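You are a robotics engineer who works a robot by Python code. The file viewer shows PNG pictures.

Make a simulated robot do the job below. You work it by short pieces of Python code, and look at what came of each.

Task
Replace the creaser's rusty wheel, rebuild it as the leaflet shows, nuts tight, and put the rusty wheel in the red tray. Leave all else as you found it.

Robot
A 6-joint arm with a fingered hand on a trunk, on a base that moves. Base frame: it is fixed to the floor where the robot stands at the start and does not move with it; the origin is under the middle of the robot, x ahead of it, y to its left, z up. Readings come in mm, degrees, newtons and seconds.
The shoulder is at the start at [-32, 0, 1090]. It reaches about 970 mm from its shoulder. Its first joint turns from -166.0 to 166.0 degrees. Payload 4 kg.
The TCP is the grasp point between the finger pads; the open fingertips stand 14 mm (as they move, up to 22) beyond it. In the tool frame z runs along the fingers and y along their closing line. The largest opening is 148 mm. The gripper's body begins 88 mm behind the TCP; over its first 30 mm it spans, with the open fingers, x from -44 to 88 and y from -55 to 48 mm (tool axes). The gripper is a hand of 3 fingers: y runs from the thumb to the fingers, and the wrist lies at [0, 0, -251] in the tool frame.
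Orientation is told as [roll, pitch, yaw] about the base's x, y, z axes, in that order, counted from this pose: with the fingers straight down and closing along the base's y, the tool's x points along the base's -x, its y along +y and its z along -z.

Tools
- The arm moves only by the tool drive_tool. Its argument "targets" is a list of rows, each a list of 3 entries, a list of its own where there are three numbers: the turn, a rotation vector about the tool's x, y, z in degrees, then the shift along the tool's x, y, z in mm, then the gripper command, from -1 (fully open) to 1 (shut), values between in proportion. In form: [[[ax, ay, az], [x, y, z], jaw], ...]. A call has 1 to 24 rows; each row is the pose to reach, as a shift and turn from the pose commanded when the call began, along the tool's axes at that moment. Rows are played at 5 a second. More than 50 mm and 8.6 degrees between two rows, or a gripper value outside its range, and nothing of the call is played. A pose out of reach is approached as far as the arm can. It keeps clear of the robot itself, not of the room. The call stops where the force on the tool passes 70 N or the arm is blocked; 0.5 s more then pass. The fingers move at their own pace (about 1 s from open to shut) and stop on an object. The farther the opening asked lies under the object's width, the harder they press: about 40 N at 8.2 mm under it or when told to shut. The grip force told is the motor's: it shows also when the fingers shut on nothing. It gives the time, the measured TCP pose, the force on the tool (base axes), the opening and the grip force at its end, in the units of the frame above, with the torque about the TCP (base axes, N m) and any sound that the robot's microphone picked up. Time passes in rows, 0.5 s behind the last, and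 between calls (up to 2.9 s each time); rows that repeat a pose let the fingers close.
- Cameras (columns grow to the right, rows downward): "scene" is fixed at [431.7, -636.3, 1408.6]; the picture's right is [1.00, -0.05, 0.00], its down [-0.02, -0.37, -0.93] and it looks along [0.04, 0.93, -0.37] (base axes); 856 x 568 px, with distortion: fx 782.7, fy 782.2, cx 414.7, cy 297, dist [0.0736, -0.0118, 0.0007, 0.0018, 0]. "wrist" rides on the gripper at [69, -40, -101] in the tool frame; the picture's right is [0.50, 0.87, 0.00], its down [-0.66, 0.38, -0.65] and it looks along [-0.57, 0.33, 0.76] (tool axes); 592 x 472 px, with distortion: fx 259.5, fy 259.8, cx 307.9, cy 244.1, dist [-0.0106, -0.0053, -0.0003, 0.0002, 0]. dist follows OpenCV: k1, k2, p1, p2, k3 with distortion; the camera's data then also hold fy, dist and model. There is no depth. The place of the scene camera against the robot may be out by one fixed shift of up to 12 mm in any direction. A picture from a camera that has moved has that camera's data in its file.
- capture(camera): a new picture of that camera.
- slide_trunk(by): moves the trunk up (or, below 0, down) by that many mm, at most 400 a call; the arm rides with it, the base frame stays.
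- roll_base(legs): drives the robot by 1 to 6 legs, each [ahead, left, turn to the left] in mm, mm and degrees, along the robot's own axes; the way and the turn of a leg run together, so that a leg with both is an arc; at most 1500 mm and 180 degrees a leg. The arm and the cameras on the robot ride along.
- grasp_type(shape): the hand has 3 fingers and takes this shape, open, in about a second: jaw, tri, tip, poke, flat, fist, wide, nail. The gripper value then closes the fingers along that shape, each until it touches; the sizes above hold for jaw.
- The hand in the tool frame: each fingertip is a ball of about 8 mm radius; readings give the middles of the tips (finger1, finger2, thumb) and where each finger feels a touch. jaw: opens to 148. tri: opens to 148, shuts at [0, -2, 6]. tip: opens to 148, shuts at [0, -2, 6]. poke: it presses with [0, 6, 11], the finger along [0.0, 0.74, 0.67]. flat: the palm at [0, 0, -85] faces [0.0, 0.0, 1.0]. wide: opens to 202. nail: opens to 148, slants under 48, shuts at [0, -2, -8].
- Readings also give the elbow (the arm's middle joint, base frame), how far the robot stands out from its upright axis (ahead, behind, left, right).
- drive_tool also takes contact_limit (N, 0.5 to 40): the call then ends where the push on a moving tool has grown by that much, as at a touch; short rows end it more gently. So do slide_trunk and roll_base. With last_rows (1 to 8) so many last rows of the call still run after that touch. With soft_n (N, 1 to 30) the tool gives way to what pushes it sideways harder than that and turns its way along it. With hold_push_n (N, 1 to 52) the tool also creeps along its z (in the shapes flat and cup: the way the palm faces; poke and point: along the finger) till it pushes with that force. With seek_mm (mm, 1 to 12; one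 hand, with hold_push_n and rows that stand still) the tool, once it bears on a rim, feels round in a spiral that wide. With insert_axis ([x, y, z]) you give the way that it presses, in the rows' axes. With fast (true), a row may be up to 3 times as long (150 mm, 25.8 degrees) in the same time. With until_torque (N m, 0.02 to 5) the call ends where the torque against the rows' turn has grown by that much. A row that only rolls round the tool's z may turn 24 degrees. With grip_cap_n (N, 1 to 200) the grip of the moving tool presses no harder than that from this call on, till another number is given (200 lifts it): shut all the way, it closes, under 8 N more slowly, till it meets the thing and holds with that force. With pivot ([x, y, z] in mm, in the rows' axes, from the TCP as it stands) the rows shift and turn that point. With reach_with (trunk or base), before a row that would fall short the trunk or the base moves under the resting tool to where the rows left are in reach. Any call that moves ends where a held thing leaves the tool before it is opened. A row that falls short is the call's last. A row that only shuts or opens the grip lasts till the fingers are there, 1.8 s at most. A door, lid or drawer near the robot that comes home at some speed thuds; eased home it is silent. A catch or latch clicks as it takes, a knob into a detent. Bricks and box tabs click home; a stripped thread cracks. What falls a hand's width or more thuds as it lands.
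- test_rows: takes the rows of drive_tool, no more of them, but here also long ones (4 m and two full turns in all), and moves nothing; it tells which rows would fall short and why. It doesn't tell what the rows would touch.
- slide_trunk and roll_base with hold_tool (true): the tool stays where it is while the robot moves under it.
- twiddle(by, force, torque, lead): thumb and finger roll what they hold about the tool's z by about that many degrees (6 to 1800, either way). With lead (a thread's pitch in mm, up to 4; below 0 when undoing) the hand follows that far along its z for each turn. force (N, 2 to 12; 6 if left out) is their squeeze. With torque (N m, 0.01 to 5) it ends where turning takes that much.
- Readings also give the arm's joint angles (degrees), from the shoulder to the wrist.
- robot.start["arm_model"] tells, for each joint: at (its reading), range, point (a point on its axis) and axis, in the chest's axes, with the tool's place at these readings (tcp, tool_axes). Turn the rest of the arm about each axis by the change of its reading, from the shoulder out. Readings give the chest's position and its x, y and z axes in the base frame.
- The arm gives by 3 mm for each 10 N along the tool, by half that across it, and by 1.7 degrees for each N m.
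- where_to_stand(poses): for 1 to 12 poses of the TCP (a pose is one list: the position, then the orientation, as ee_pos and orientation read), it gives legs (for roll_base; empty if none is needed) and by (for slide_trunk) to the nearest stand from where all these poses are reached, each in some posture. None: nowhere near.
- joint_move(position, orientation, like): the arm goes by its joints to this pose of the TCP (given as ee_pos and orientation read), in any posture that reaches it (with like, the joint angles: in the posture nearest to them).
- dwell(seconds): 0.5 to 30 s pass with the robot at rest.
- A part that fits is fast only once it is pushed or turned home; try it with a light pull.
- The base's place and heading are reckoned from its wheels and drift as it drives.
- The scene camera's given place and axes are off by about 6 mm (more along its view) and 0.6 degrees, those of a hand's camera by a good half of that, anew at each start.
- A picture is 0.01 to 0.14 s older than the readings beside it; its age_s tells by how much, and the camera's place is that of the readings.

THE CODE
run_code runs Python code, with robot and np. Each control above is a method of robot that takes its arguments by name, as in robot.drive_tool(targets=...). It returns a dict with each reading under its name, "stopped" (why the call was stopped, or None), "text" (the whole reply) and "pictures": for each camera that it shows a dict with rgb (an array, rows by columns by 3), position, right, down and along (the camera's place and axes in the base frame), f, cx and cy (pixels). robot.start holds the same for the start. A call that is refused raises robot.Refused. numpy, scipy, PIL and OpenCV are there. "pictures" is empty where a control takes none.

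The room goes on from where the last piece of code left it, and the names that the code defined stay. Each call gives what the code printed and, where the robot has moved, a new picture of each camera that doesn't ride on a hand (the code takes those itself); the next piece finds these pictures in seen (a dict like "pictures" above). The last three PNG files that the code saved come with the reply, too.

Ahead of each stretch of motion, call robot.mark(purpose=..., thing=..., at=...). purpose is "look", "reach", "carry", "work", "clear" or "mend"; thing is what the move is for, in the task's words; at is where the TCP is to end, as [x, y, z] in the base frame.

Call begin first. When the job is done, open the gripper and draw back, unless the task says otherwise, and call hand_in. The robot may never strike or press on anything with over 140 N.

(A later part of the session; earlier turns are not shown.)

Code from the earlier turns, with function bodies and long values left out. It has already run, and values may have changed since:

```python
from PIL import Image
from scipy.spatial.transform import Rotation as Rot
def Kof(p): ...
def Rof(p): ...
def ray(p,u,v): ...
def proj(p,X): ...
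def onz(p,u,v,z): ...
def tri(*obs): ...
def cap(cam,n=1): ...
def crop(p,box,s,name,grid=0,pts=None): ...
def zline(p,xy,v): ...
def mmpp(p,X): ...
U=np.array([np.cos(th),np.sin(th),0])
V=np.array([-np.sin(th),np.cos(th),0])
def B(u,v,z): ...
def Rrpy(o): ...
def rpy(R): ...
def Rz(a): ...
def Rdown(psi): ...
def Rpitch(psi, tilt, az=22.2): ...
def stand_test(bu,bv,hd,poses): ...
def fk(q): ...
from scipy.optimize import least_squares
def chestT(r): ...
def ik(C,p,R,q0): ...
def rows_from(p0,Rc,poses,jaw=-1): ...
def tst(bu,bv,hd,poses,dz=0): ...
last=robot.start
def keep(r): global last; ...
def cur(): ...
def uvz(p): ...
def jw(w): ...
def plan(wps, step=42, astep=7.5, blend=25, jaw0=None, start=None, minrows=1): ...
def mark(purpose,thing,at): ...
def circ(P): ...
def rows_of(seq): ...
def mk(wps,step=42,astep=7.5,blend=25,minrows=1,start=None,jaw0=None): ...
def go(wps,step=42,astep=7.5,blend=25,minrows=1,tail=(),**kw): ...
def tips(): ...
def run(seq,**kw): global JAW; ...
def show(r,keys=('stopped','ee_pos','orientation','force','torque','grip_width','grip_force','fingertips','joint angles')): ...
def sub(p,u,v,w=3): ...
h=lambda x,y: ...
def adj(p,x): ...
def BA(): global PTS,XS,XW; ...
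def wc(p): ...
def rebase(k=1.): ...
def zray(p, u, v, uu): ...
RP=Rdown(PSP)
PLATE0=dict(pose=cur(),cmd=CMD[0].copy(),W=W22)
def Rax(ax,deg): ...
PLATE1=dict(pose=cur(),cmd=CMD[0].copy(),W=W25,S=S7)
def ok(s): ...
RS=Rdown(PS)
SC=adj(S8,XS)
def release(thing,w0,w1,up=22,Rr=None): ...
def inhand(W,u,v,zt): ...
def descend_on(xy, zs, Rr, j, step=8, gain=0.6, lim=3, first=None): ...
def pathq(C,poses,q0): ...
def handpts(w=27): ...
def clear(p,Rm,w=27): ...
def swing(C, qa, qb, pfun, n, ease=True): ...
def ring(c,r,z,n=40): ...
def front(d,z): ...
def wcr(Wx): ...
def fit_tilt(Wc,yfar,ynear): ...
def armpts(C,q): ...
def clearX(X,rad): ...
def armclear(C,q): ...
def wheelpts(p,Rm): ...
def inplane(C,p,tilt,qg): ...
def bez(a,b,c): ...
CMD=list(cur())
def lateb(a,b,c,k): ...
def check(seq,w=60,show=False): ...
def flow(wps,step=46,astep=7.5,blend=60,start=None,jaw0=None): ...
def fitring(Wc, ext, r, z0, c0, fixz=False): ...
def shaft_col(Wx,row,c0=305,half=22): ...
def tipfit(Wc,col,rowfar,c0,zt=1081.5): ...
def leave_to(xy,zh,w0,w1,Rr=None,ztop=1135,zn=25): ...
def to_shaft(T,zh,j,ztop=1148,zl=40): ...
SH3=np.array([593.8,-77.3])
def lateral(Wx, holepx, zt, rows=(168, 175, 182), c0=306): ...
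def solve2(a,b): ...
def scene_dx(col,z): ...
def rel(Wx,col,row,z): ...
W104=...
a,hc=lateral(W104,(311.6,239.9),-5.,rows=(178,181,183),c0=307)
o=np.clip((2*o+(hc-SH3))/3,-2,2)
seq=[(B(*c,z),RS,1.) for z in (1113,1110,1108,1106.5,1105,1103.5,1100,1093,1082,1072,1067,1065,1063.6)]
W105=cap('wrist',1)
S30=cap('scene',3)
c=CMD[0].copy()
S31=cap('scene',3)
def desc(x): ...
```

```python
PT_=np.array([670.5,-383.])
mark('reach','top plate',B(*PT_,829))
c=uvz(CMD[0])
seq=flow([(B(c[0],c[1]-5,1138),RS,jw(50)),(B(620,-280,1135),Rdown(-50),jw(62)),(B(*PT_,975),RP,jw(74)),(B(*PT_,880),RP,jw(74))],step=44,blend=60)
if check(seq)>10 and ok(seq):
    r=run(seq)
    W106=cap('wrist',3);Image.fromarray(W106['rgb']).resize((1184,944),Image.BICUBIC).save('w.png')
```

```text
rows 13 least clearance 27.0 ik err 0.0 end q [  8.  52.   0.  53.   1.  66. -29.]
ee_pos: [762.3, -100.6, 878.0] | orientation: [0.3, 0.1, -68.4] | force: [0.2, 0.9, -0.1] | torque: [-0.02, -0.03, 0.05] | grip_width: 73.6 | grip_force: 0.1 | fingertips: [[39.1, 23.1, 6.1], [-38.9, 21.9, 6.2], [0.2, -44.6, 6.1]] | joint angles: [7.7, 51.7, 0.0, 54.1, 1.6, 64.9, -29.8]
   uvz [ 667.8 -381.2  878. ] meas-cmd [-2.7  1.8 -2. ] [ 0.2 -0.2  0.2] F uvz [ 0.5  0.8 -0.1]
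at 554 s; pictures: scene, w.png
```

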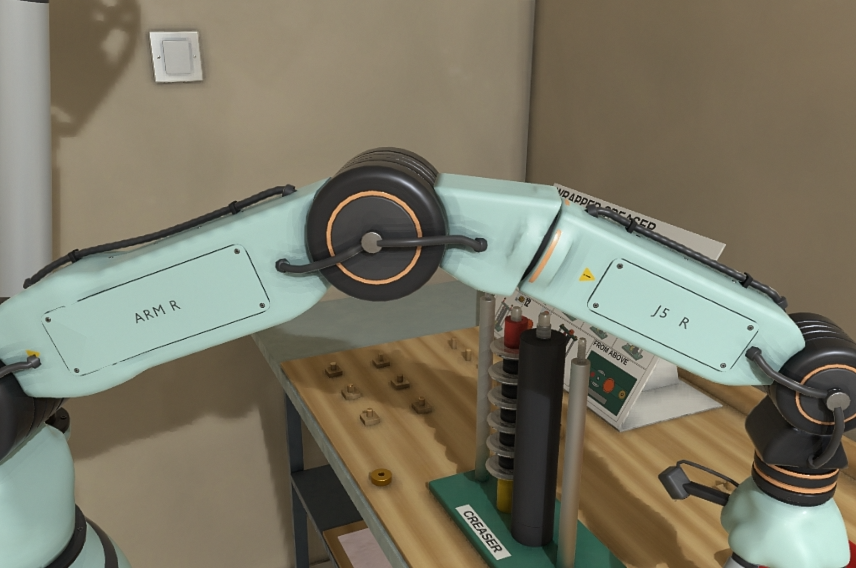

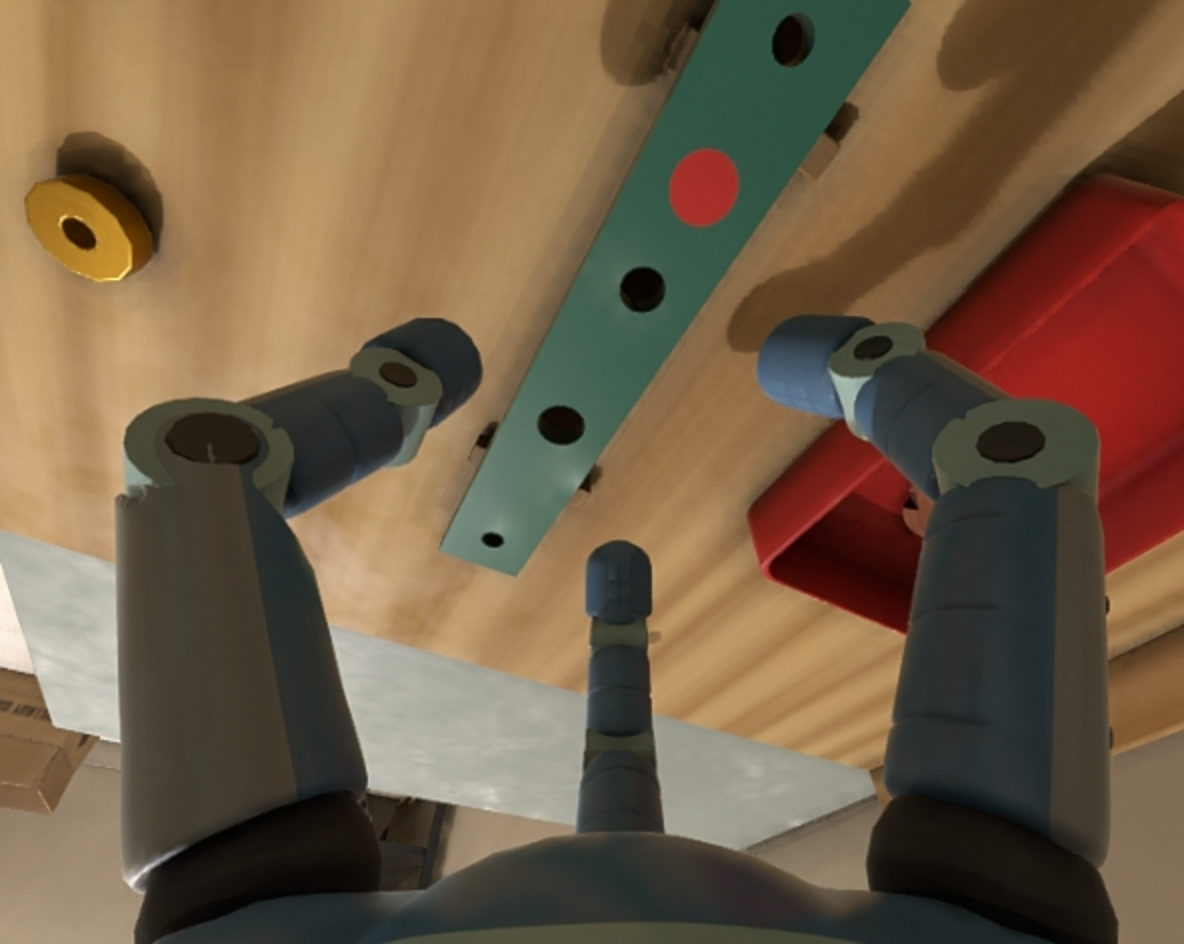

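```python
from scipy.ndimage import map_coordinates
# plate frame: x across (+u), y along (+v), z up, origin in the middle of the top face
PM=dict(L=110.,Wd=18.,hy=[92.15,27.8,-26.1,-92.15],hr=[5.,7.,8.,5.],dy=56.,dr=9.)
def pm_points(M):
    P=[];N=[];G=[]
    for y in np.linspace(-M['L']+4,M['L']-4,44):
        for s in (-1,1): P.append([s*M['Wd'],y,0]);N.append([s,0,0]);G.append('side%d'%s)
    for x in np.linspace(-M['Wd']+3,M['Wd']-3,8):
        for s in (-1,1): P.append([x,s*M['L'],0]);N.append([0,s,0]);G.append('end%d'%s)
    for i,(y,r_) in enumerate(list(zip(M['hy'],M['hr']))+[(M['dy'],M['dr'])]):
        for a in np.linspace(0,2*np.pi,24,endpoint=False): P.append([r_*np.cos(a),y+r_*np.sin(a),0]);N.append([-np.cos(a),-np.sin(a),0]);G.append('h%d'%i)
    return np.array(P),np.array(N,float),np.array(G)
BU=np.array([U,V,[0,0,1.]]).T
def pose_mat(x): return BU@Rot.from_euler('xyz',x[3:6],degrees=True).as_matrix(),B(*x[:3])
def edges(Wx,uv,n,rad):
    img=Wx['rgb'].astype(float);s=np.arange(-rad,rad+.01,.25)
    pts=uv[:,None,:]+s[None,:,None]*n[:,None,:]
    col=np.stack([map_coordinates(img[...,k],[pts[...,1],pts[...,0]],order=1,mode='nearest') for k in range(3)],-1)
    g=np.linalg.norm(col[:,4:]-col[:,:-4],axis=2);ss=s[2:-2];i=g.argmax(1);out=[]
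    for k in range(len(uv)):
        a,b=max(i[k]-4,0),min(i[k]+5,len(ss));w=np.maximum(g[k,a:b]-.5*g[k,i[k]],0)+1e-9;out.append((ss[a:b]*w).sum()/w.sum())
    good=(g.max(1)>9)&(i>0)&(i<len(ss)-1)&(uv[:,0]>rad)&(uv[:,1]>rad)&(uv[:,0]<img.shape[1]-rad)&(uv[:,1]<img.shape[0]-rad)
    return uv+np.array(out)[:,None]*n,good
def measure(Wx,Cm,M,x,rad,skip=()):
    P,N,G=pm_points(M);Rm,t=pose_mat(x);uv=proj(Cm,P@Rm.T+t);T=np.c_[-N[:,1],N[:,0],N[:,2]];d=proj(Cm,(P+.2*T)@Rm.T+t)-uv;d/=np.linalg.norm(d,axis=1)[:,None];n=np.c_[d[:,1],-d[:,0]]
    e,good=edges(Wx,uv,n,rad);good&=~np.isin(G,skip);return e,n,good
def pres(Cm,M,x,e,n,good):
    P,N,G=pm_points(M);Rm,t=pose_mat(x);return ((proj(Cm,P@Rm.T+t)-e)*n).sum(1)[good]
def pfit(Wx,Cm,M,x,free=(0,1,2,3,4,5),rads=(5,3,2,2),skip=()):
    x=np.array(x,float);free=list(free)
    for rad in rads:
        e,n,good=measure(Wx,Cm,M,x,rad,skip)
        def f(y):
            xx=x.copy();xx[free]=y;return pres(Cm,M,xx,e,n,good)
        s=least_squares(f,x[free],loss='cauchy',f_scale=.5);x[free]=s.x
    print('fit',np.round(x,2).tolist(),'n',good.sum(),'median res',round(np.median(abs(s.fun)),2));return x
def pinit(Cm,M,obs,x0,free=(0,1,2,3,4,5)):
    x=np.array(x0,float);free=list(free)
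    def f(y):
        xx=x.copy();xx[free]=y;Rm,t=pose_mat(xx);return np.concatenate([proj(Cm,Rm@np.array([a,b,0])+t)-h(c,d) for (a,b),(c,d) in obs])
    s=least_squares(f,x[free]);x[free]=s.x;print('init',x,s.fun);return x
def pshow(Wx,Cm,M,x,name,box=(180,0,500,360),s=3):
    P,N,G=pm_points(M);Rm,t=pose_mat(x);crop(Wx,box,s,name,grid=20,pts=proj(Cm,P@Rm.T+t))
Wc=wcr(W106)
for nm,px in (('dot',(704,187)),('h0',(793,40)),('h1',(642,289)),('h2',(561,424)),('h3',(492,540)),('c1',(441,548)),('c2',(516,576)),('c3',(912,3))): print(nm,uvz(onz(Wc,*h(*px),828.4)))
xa=pinit(Wc,PM,[((0,92.15),(793,40)),((0,27.8),(642,289)),((0,-26.1),(561,424)),((0,-92.15),(492,540))],[662,-384,828,0,0,0],(0,1,2,5))
pshow(W106,Wc,PM,xa,'w.png')
```

```text
dot [ 662.5 -325.4  828.4]
h0 [ 662.7 -291.9  828.4]
h1 [ 662.2 -355.5  828.4]
h2 [ 661.9 -409.2  828.4]
h3 [ 661.7 -476.2  828.4]
c1 [ 644.4 -491.5  828.4]
c2 [ 679.5 -493.3  828.4]
c3 [ 680.7 -274.2  828.4]
init [ 662.3 -383.9  827.7    0.     0.    -0.4] [ 0.1 -0.2 -0.2  0.5 -0.2  0.4  0.2 -0.8]
at 554 s; pictures: w.png
```

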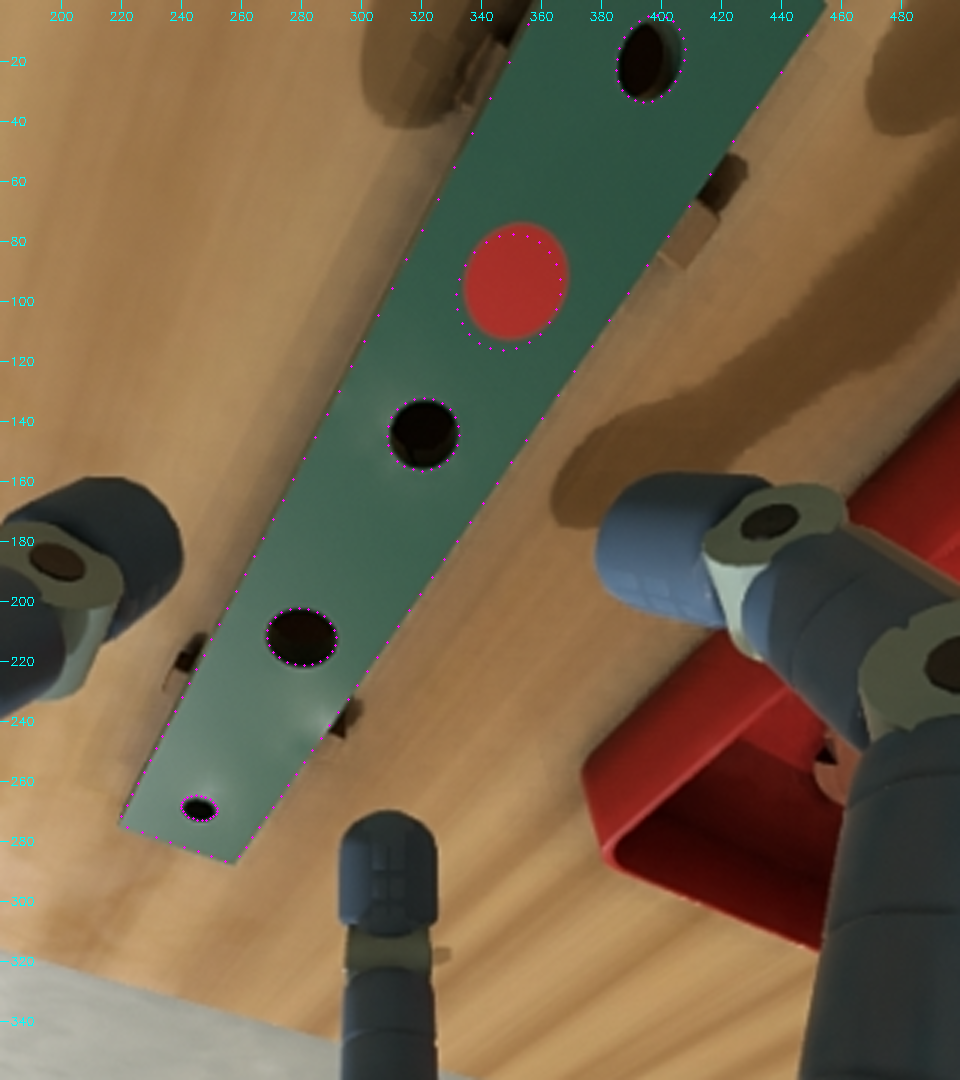

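```python
PM['dy']=58.2;PM['hr']=[4.7,6.7,8,4.7]
C1=wc(PLATE1['W'])
xb=pinit(C1,PM,[((0,92.15),(795,148)),((0,58.2),(672,323)),((0,27.8),(597,428)),((0,-26.1),(509,553)),((0,-92.15),(441,649)),((18,110),(971,103)),((-18,-110),(388,652))],[594,-105,1116,0,0,0])
def unpack(z): return dict(L=z[0],Wd=z[1],hy=[92.15,z[2],z[3],-92.15],hr=[z[4],z[5],z[6],z[4]],dy=z[7],dr=z[8])
z=np.array([110,18,27.8,-26.1,4.7,6.7,8,58.2,9.]);
for rad in (3,2,2):
    M=unpack(z);ma=measure(W106,Wc,M,xa,rad);mb=measure(PLATE1['W'],C1,M,xb,rad)
    def f(y):
        M=unpack(y[:9]);return np.r_[pres(Wc,M,y[9:15],*ma),pres(C1,M,y[15:],*mb)]
    s=least_squares(f,np.r_[z,xa,xb],loss='cauchy',f_scale=.4);z,xa,xb=s.x[:9],s.x[9:15],s.x[15:]
PM=unpack(z);print(np.round(z,2).tolist(),np.round(xa,2).tolist(),np.round(xb,2).tolist(),np.median(abs(s.fun)))
x0=pfit(PLATE0['W'],wc(PLATE0['W']),PM,[594,-105,1081.3,0,0,-.7],skip=('h0','h3'))
pshow(W106,Wc,PM,xa,'w.png');pshow(PLATE0['W'],wc(PLATE0['W']),PM,x0,'w0.png')
```

```text
init [ 593.5 -105.1 1114.3    1.6   -4.5   -1.1] [-0.7  0.2 -0.1 -0.5  0.2  0.1  0.4  0.2  1.1 -0.1  0.4  0.1 -1.3 -0.1]
[110.21, 18.02, 28.21, -25.87, 4.64, 6.61, 8.18, 58.15, 8.91] [662.26, -384.06, 828.11, -0.02, 0.53, -0.3] [593.16, -105.21, 1114.9, 1.87, -1.84, -1.27] 0.0939864530658081
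fit [592.74, -103.58, 1082.09, -0.22, -0.73, -0.68] n 143 median res 0.11
at 554 s; pictures: w.png, w0.png
```

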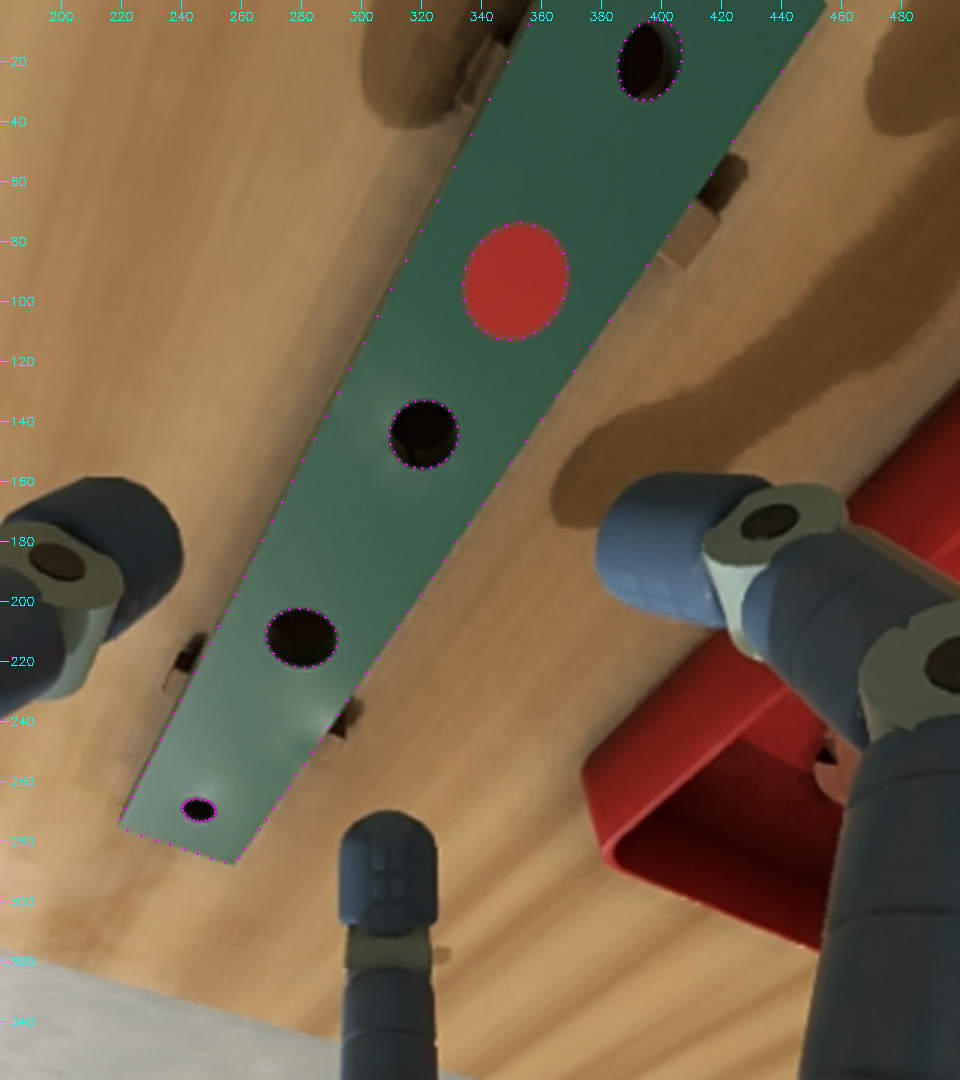

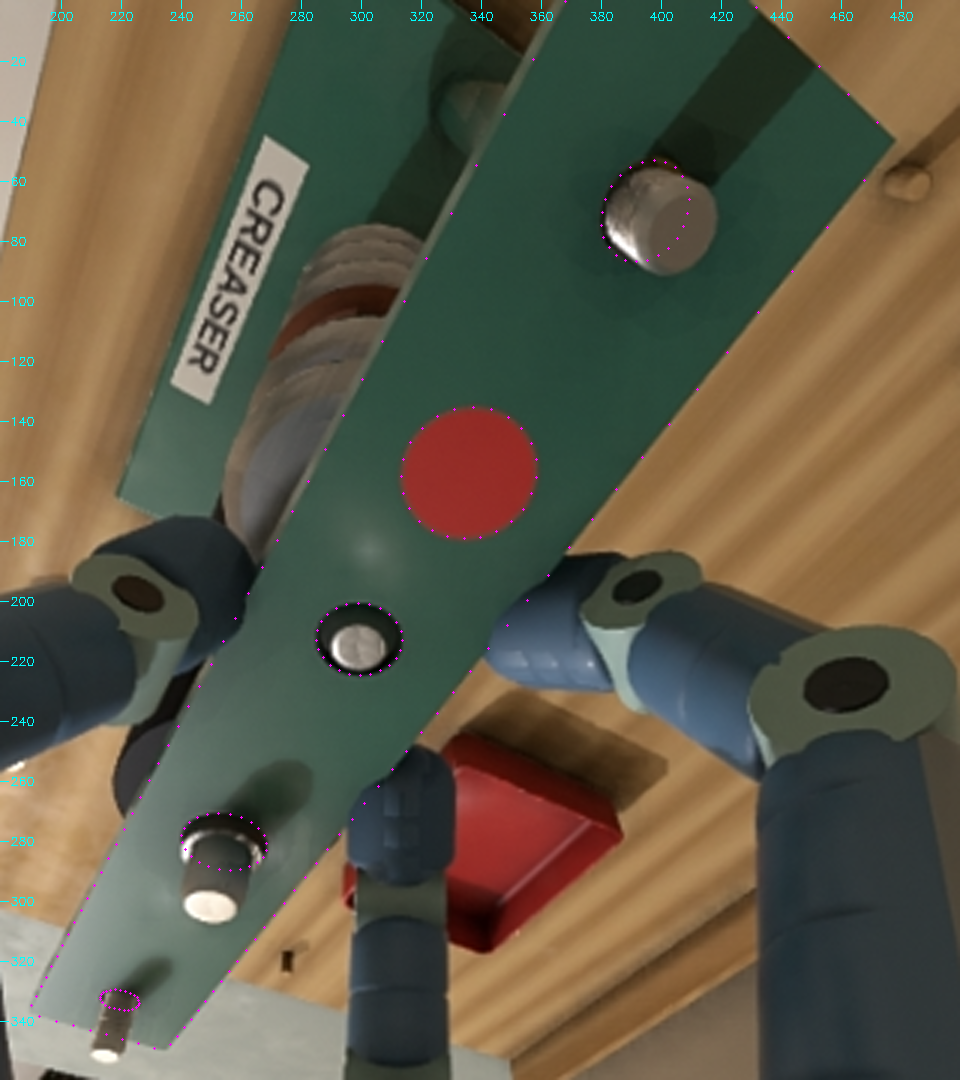

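```python
for px in ((400,86),(419,73),(409,88),(236,229),(246,222),(290,246),(295,239)): print(px,uvz(onz(Wc,*px,818.4)))
RG_=Rdown(-68.2)
tg=np.array([662.3+8.2,-384.1]);e=uvz(cur()[0]-CMD[0])
c=tg-e[:2]*[.6,.4];print(c)
r=go([(B(*c,852),RG_,jw(72)),(B(*c,830.2),RG_,jw(68))],step=11,contact_limit=3)
W107=cap('wrist',2);Wc=wcr(W107);xa=pfit(W107,Wc,PM,xa,rads=(8,5,3,2));pshow(W107,Wc,PM,xa,'w.png')
print('TCP - plate',uvz(cur()[0])-xa[:3])
```

```text
(400, 86) [ 685.4 -310.6  818.4]
(419, 73) [ 690.  -301.1  818.4]
(409, 88) [ 690.3 -308.9  818.4]
(236, 229) [ 640.9 -447.1  818.4]
(246, 222) [ 645.4 -436.9  818.4]
(290, 246) [ 685.8 -442.4  818.4]
(295, 239) [ 685.9 -433.7  818.4]
[ 672.1 -384.8]
ee_pos: [767.5, -102.4, 829.3] | orientation: [0.3, 0.1, -68.4] | force: [-0.3, 0.7, -0.1] | torque: [-0.01, 0.0, -0.03] | grip_width: 68.6 | grip_force: 0.0 | fingertips: [[37.0, 20.5, 6.3], [-37.7, 21.5, 6.1], [-0.3, -42.6, 5.0]] | joint angles: [7.7, 56.6, 0.0, 52.6, 1.6, 61.6, -29.8]
   uvz [ 671.9 -384.8  829.3] meas-cmd [-0.2  0.  -0.9] [ 0.2 -0.2 -0.2] F uvz [-0.   0.8 -0.1]
fit [662.83, -385.16, 828.47, -0.17, -0.02, -0.42] n 195 median res 0.1
TCP - plate [9.1 0.4 0.8]
at 556 s; pictures: scene, w.png
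```

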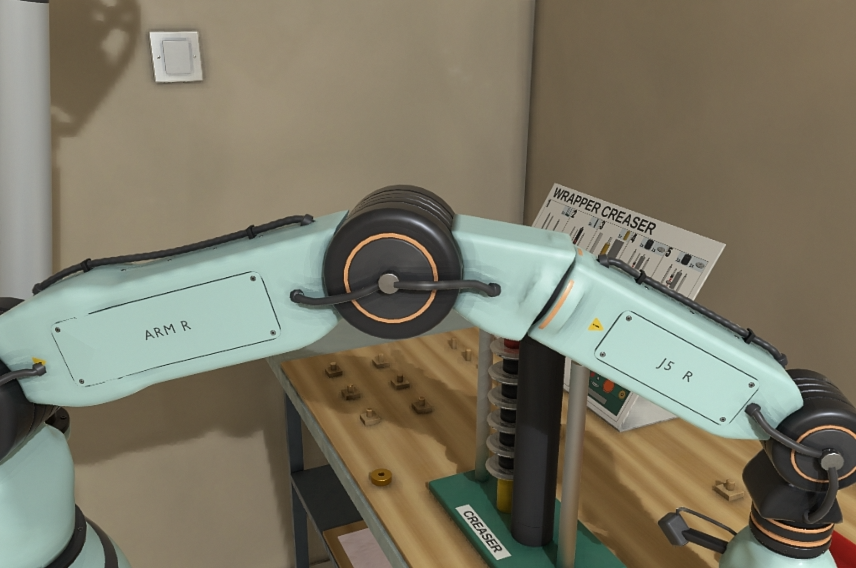

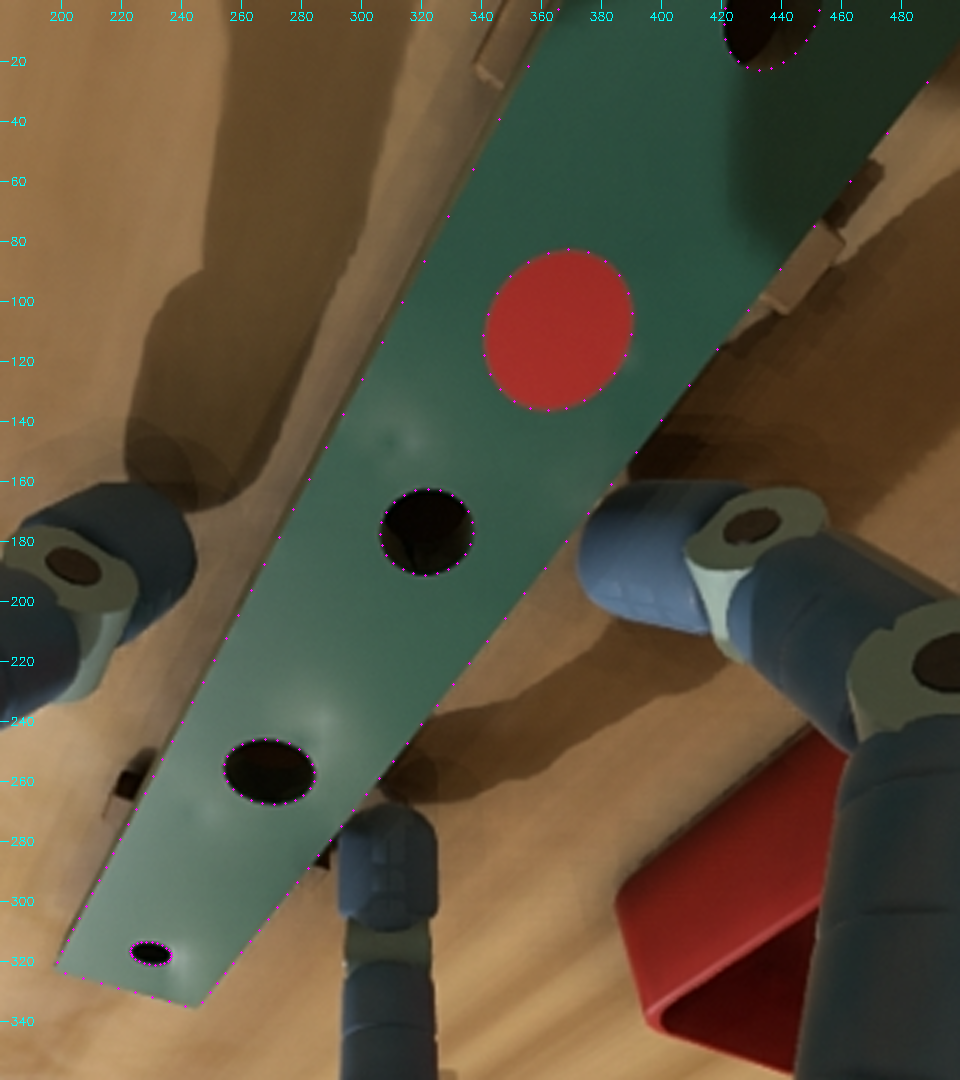

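```python
JP=jw(40)
c=CMD[0].copy()
r=run([(c,RG_,jw(56)),(c,RG_,jw(48)),(c,RG_,JP),(c,RG_,JP)],grip_cap_n=12)
W108=cap('wrist',1);Wc=wcr(W108);xa=pfit(W108,Wc,PM,xa,rads=(6,4,2,2));print('TCP - plate',uvz(cur()[0])-xa[:3])
if last['grip_force']>8 and abs(xa[4])<3:
    mark('carry','top plate',B(603,-105,1085))
    r=run([(c+[0,0,z],RG_,JP) for z in (4,14,30,45)])
    W109=cap('wrist',2);Wc=wcr(W109);xa=pfit(W109,Wc,PM,xa+[0,0,45,0,0,0],rads=(10,6,3,2,2));pshow(W109,Wc,PM,xa,'w.png');print('TCP - plate',uvz(cur()[0])-xa[:3])
```

```text
ee_pos: [767.8, -102.3, 829.5] | orientation: [0.2, 0.1, -68.4] | force: [1.3, 0.7, -0.4] | torque: [0.04, -0.02, 0.0] | grip_width: 45.0 | grip_force: 12.0 | fingertips: [[19.3, 14.1, 4.3], [-18.9, 14.0, 4.5], [0.1, -32.8, 5.7]] | joint angles: [7.6, 56.6, 0.0, 52.5, 1.6, 61.7, -29.8]
   > mean force: [-0.15, -0.21, -0.01]
   > touch: [[19.9, 8.3, 4.0], [-19.2, 8.7, 3.9], [-0.4, -27.1, 6.5]]
   uvz [ 672.2 -384.8  829.5] meas-cmd [ 0.1  0.  -0.7] [ 0.2 -0.1 -0.2] F uvz [ 1.5  0.2 -0.4]
fit [662.82, -385.06, 828.78, -0.15, -0.01, -0.29] n 184 median res 0.11
TCP - plate [9.4 0.2 0.7]
ee_pos: [767.1, -100.3, 876.4] | orientation: [0.0, 0.3, -68.4] | force: [-1.0, 0.0, -1.9] | torque: [0.01, -0.01, -0.05] | grip_width: 45.3 | grip_force: 11.9 | fingertips: [[19.2, 12.4, 4.0], [-19.1, 12.8, 4.0], [0.7, -33.5, 5.9]] | joint angles: [7.7, 52.8, 0.0, 52.1, 1.6, 66.0, -29.7]
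   > touch: [[20.1, 7.2, 4.2], [-19.2, 7.1, 3.6], [-0.1, -29.1, 5.9]]
   uvz [ 672.3 -382.7  876.4] meas-cmd [0.2 2.1 1.2] [ 0.3  0.1 -0.2] F uvz [-0.9  0.4 -1.9]
fit [661.51, -382.96, 875.14, -0.33, -0.56, -0.32] n 168 median res 0.11
TCP - plate [10.8  0.3  1.3]
at 560 s; pictures: scene, w.png
```

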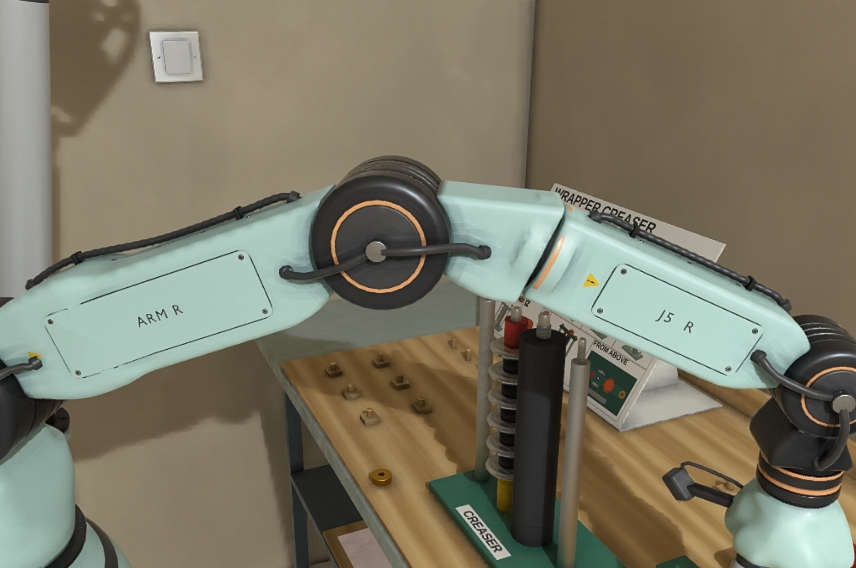

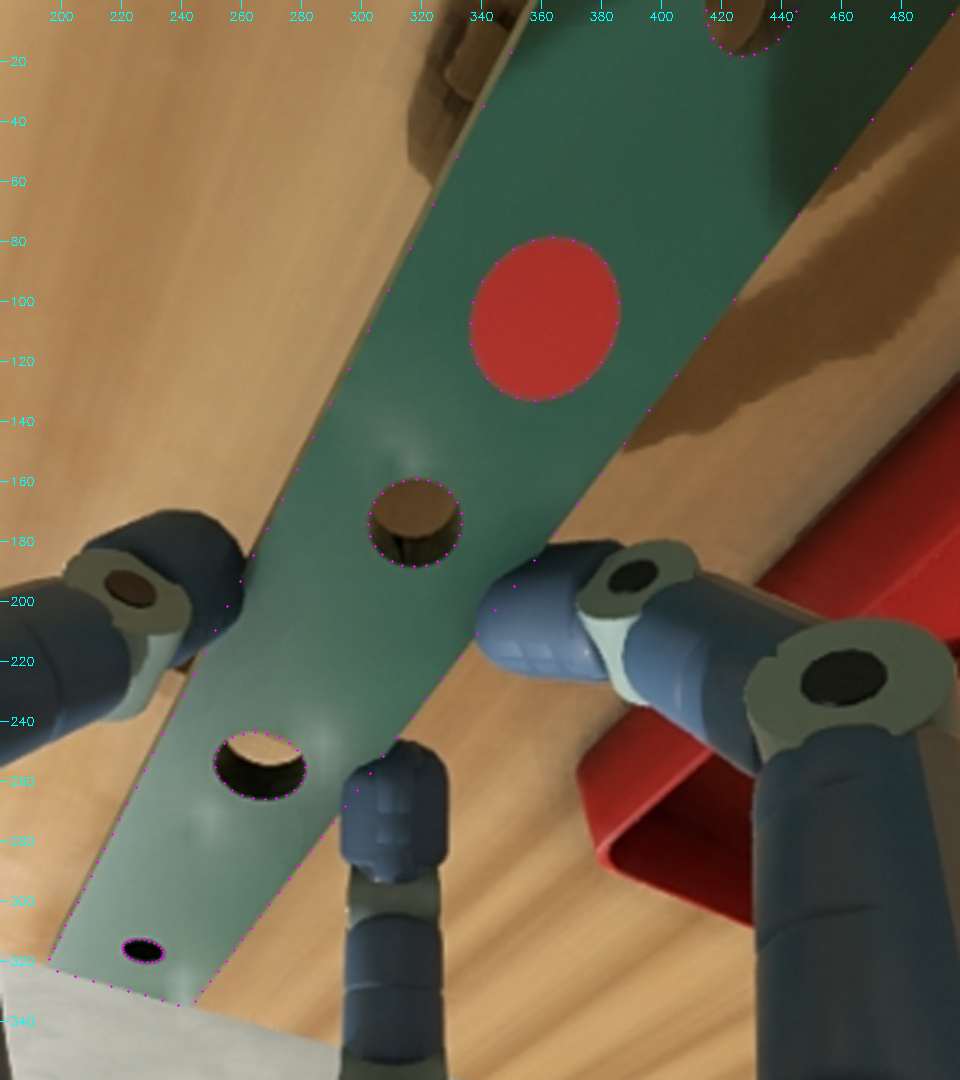

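```python
def platepts(p,Rm,rel):
    Rp_,t=rel;X=np.array([[x,y,z] for x in (-18,0,18) for y in np.linspace(-110,110,23) for z in (0,-10)]);return (X@Rp_.T+t)@Rm.T+p
def inhand_pose(x):
    p,Rm=cur();Rp_,t=pose_mat(x);return Rm.T@Rp_,Rm.T@(t-p)
relP=inhand_pose(xa)
XT=np.array([593.7,-105.2,0,0,0,-.7])
def tcp_for(x,rel,level=True):
    Rp_,t=pose_mat(x);Rm=Rp_@rel[0].T
    if not level: Rm=Rdown(rpy(Rm)[2])
    return t-Rm@rel[1],Rm
xt=XT.copy();xt[2]=1112
pT,RT_=tcp_for(xt,relP,False);print(uvz(pT),rpy(RT_))
seq=flow([(B(672,-360,1000),RG_,JP),(B(668,-270,1132),RG_,JP),(B(625,-125,1136),RT_,JP),(pT+[0,0,18],RT_,JP),(pT,RT_,JP)],step=40,blend=60)
wp=min(clearX(platepts(p,Rm,relP),0) for p,Rm,j in seq[:-2]);print('plate clearance',wp)
if check(seq)>3 and wp>10 and ok(seq):
    r=run(seq)
    W110=cap('wrist',2);Wc=wcr(W110)
    p,Rm=cur();t=p+Rm@relP[1];xa=np.r_[uvz(t),Rot.from_matrix(BU.T@Rm@relP[0]).as_euler('xyz',degrees=True)]
    xa=pfit(W110,Wc,PM,xa,rads=(8,5,3,2,2));pshow(W110,Wc,PM,xa,'w.png');print('TCP - plate',uvz(cur()[0])-xa[:3])
    S32=cap('scene',4);crop(S32,(440,240,630,390),6,'s.png',grid=10)
```

```text
[ 604.5 -105.  1113.3] [  0.    0.  -68.8]
plate clearance 28
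rows 14 least clearance 13.0 ik err 0.0 end q [-18.  15.   0.  82.  -3.  74.  -3.]
ee_pos: [600.2, 129.4, 1112.1] | orientation: [0.1, -0.1, -68.9] | force: [0.3, 0.4, -1.0] | torque: [0.02, -0.05, 0.0] | grip_width: 45.3 | grip_force: 12.1 | fingertips: [[20.8, 13.0, 3.5], [-20.1, 14.0, 4.1], [0.7, -33.5, 5.9]] | joint angles: [-17.4, 14.6, 0.0, 82.1, -2.9, 74.5, -2.9]
   > touch: [[22.1, 7.3, 4.1], [-19.4, 6.8, 4.4], [0.0, -28.7, 6.2]]
   uvz [ 604.6 -107.  1112.1] meas-cmd [ 0.1 -2.  -1.2] [-0.1 -0.1 -0.1] F uvz [ 0.4  0.3 -1. ]
fit [593.56, -106.97, 1110.54, -0.54, -0.89, -1.02] n 178 median res 0.13
TCP - plate [11.   0.   1.6]
at 563 s; pictures: scene, w.png, s.png
```

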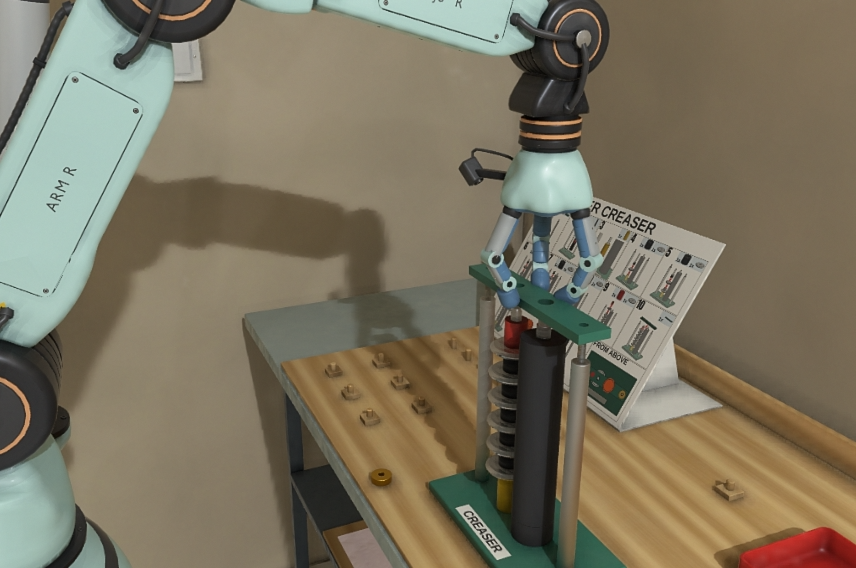

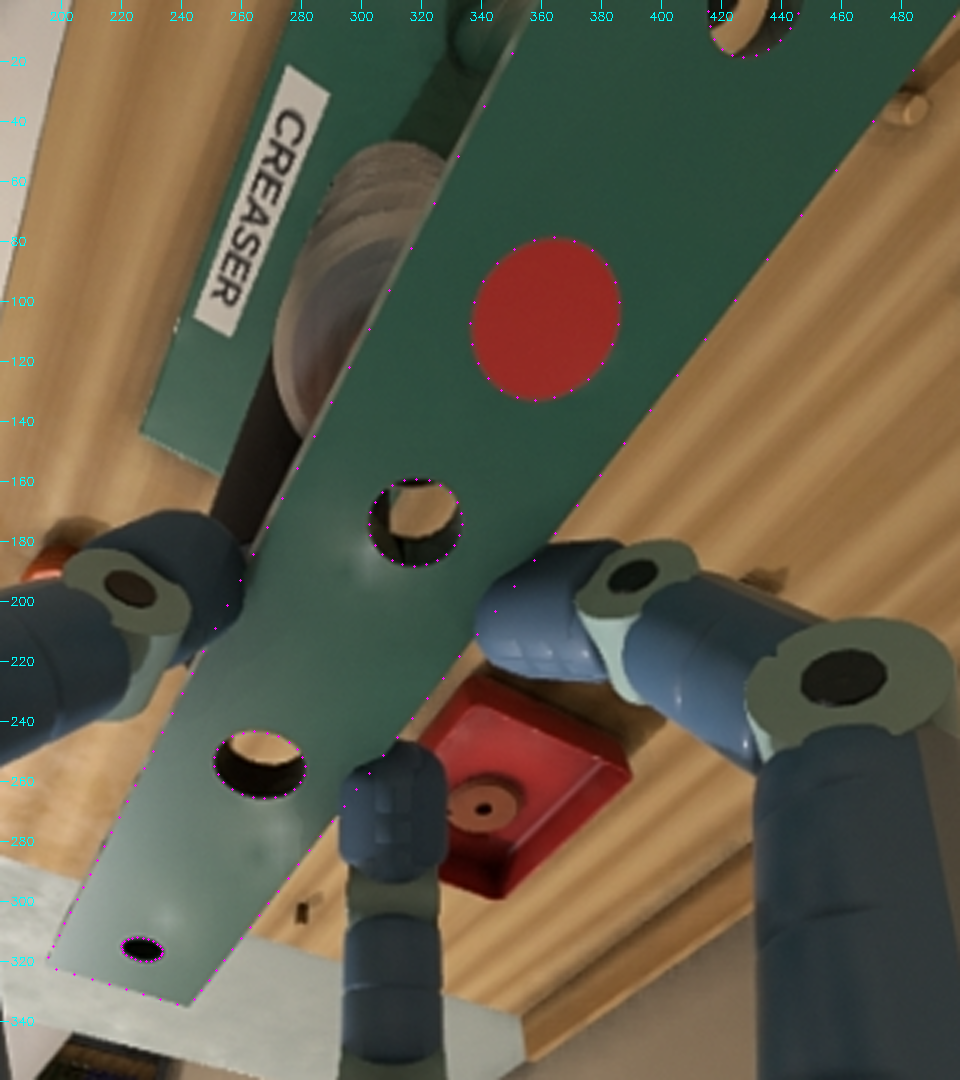

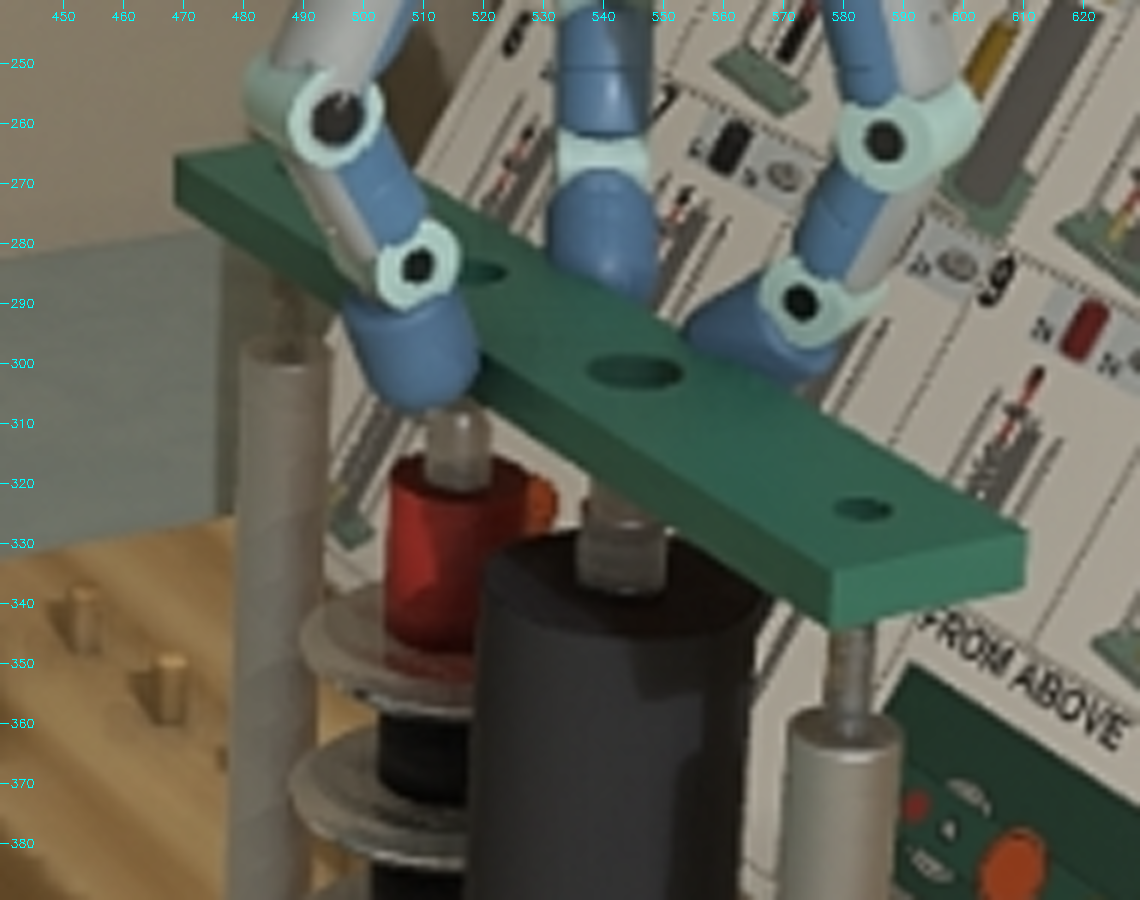

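```python
LS=np.array([595.0,-12.7]);RSd=np.array([592.7,-197.0]);RO=np.array([593.5,-131.])
S0=dict(SC);S0['rgb']=robot.start['pictures']['scene']['rgb']
xs0=pfit(S0,SC,PM,[593.8,-104.9,1081.3,0,0,-.7],free=(0,1,5),rads=(2,1.5,1.5),skip=('h0','h1','h2','h3','h4'))
xs=pfit(S32,SC,PM,xa,free=(0,2,5),rads=(2,1.5,1.5),skip=('h0','h4'))
xs2=pfit(S32,SC,PM,xs,free=(0,1,2,3,5),rads=(1.5,1.5),skip=('h0','h4'))
def holes(x):
    Rm,t=pose_mat(x);return np.array([uvz(Rm@np.array([0,y,-10])+t) for y in PM['hy']])
print(holes(xa));print(holes(xs));print(holes(xs0))
pts=np.vstack([ring(LS,4,1093,24),ring(LS,3,1094,24),ring(LS,9.4,1070,48),ring(SH3,28.3,1034.2,90),ring(SH3,4,1081.5,16),ring(SH3,6,1079.5,16),ring(RO,23.5,1069.5,60)])
crop(W110,(395,0,455,35),16,'w0.png',grid=5,pts=proj(Wc,pts))
crop(W110,(255,60,345,200),7,'w.png',grid=10,pts=proj(Wc,pts))
P,N,G=pm_points(PM);Rm,t=pose_mat(xs0);crop(S0,(440,260,630,390),6,'s.png',grid=10,pts=proj(SC,P@Rm.T+t))
```

```text
fit [592.13, -105.96, 1081.3, 0.0, 0.0, 0.04] n 66 median res 0.2
fit [593.78, -106.97, 1109.03, -0.54, -0.89, -1.31] n 114 median res 0.24
fit [594.07, -105.95, 1108.08, -0.88, -0.89, -1.0] n 151 median res 0.1
[[ 595.4  -14.9 1099.7]
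 [ 594.2  -78.9 1100.3]
 [ 593.3 -132.9 1100.8]
 [ 592.1 -199.2 1101.4]]
[[ 596.1  -14.9 1098.2]
 [ 594.6  -78.9 1098.8]
 [ 593.3 -132.9 1099.3]
 [ 591.8 -199.2 1099.9]]
[[ 592.1  -13.8 1071.3]
 [ 592.1  -77.8 1071.3]
 [ 592.2 -131.8 1071.3]
 [ 592.2 -198.1 1071.3]]
at 563 s; pictures: w0.png, w.png, s.png
```

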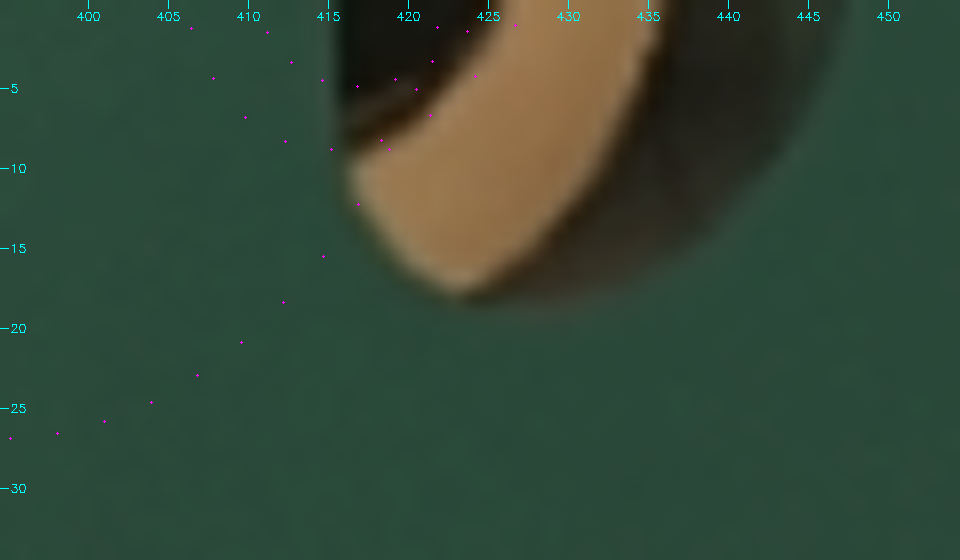

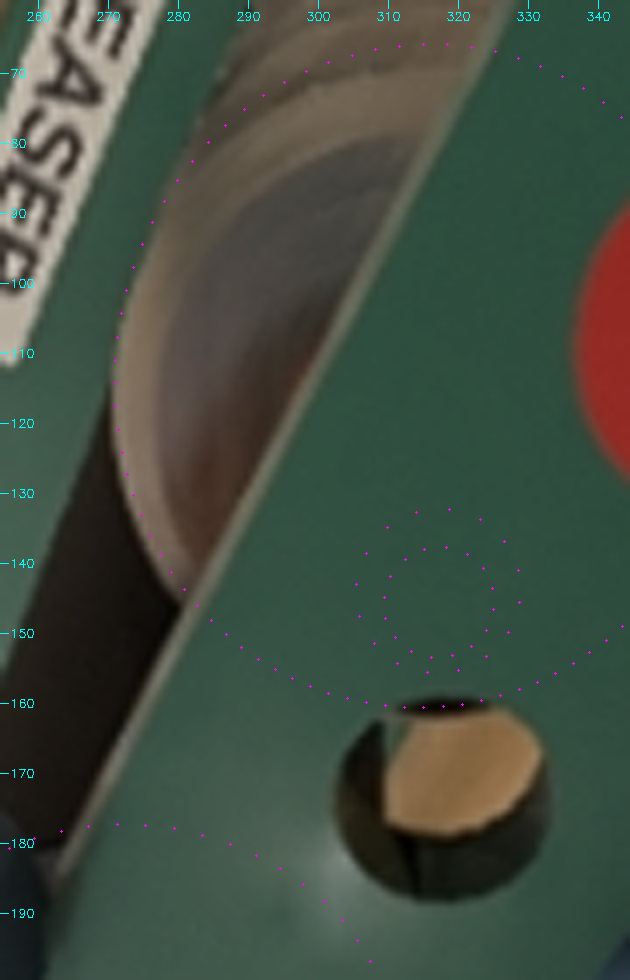

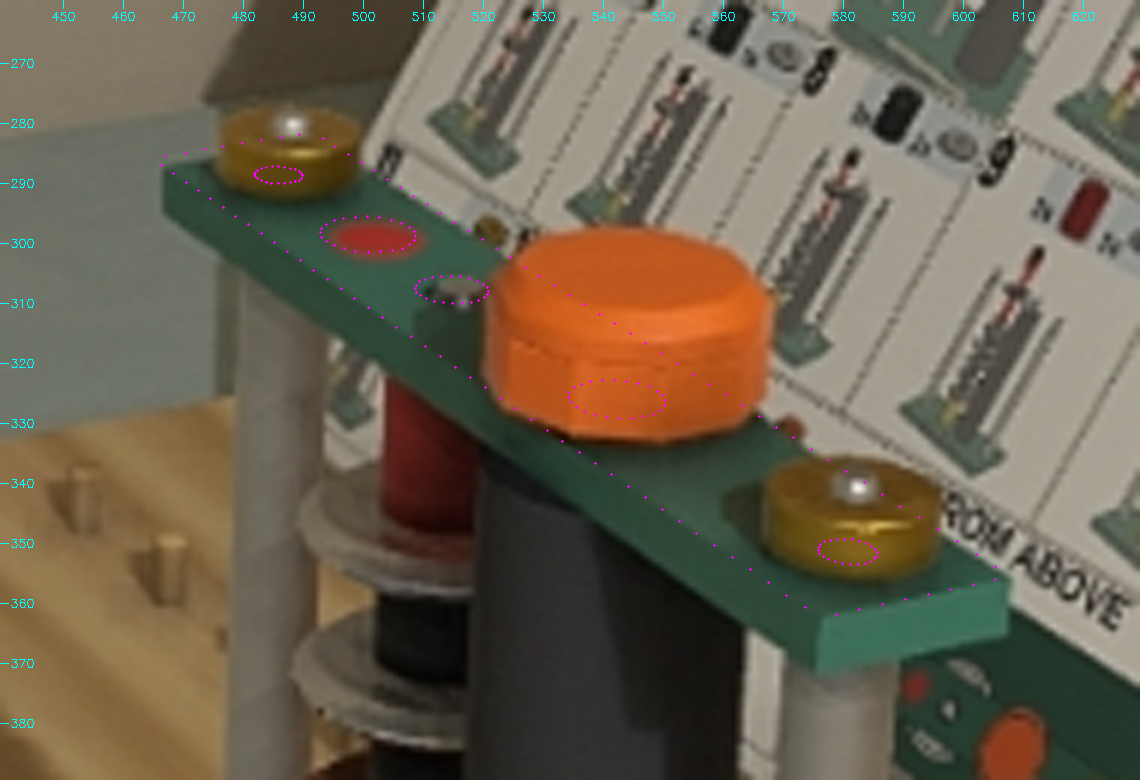

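```python
def colmid(Sx,row,c0,half):
    g=Sx['rgb'][row-1:row+2].astype(float).mean(0);out=[]
    for s in (-1,1):
        xs_=np.arange(c0+s*half-2.5,c0+s*half+2.51,.25);col=np.stack([np.interp(xs_,np.arange(len(g)),g[:,k]) for k in range(3)],1)
        d=np.linalg.norm(col[4:]-col[:-4],axis=1);w=np.maximum(d-.5*d.max(),0);out.append((xs_[2:-2]*w).sum()/w.sum())
    return np.mean(out),out[1]-out[0]
for nm,c,rows,rr in (('left post',LS,(305,315,325),9.4),('right post',RSd,(372,380,390),9.4),('right stud',RSd,(348,352,355),4),('stub',RO,(331,334),7.5)):
    for row in rows:
        z,col=zline(SC,B(*c,0)[:2],row);dep=(B(*c,z)-SC['position'])@SC['along'];m,w=colmid(S32,row,col,rr*782/dep)
        print(nm,row,round(z),'actual-model mm',round((m-col)*dep/782,2),'dia',round(w*dep/782,1))
P,N,G=pm_points(PM);Rm,t=pose_mat(xs2);crop(S32,(460,255,620,350),7,'s.png',grid=10,pts=proj(SC,P@Rm.T+t))
print(holes(xs2))
```

```text
left post 305 1060 actual-model mm 0.11 dia 18.0
left post 315 1047 actual-model mm 0.28 dia 18.1
left post 325 1034 actual-model mm 0.67 dia 20.0
right post 372 1059 actual-model mm 0.73 dia 19.3
right post 380 1050 actual-model mm 0.76 dia 19.0
right post 390 1039 actual-model mm 0.75 dia 18.7
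right stud 348 1084 actual-model mm 0.71 dia 7.8
right stud 352 1080 actual-model mm 0.52 dia 7.8
right stud 355 1077 actual-model mm 0.75 dia 8.5
stub 331 1075 actual-model mm 0.46 dia 15.6
stub 334 1072 actual-model mm 0.65 dia 15.5
[[ 595.9  -14.  1096.7]
 [ 594.7  -77.9 1097.7]
 [ 593.8 -132.  1098.5]
 [ 592.6 -198.2 1099.5]]
at 563 s; pictures: s.png
```

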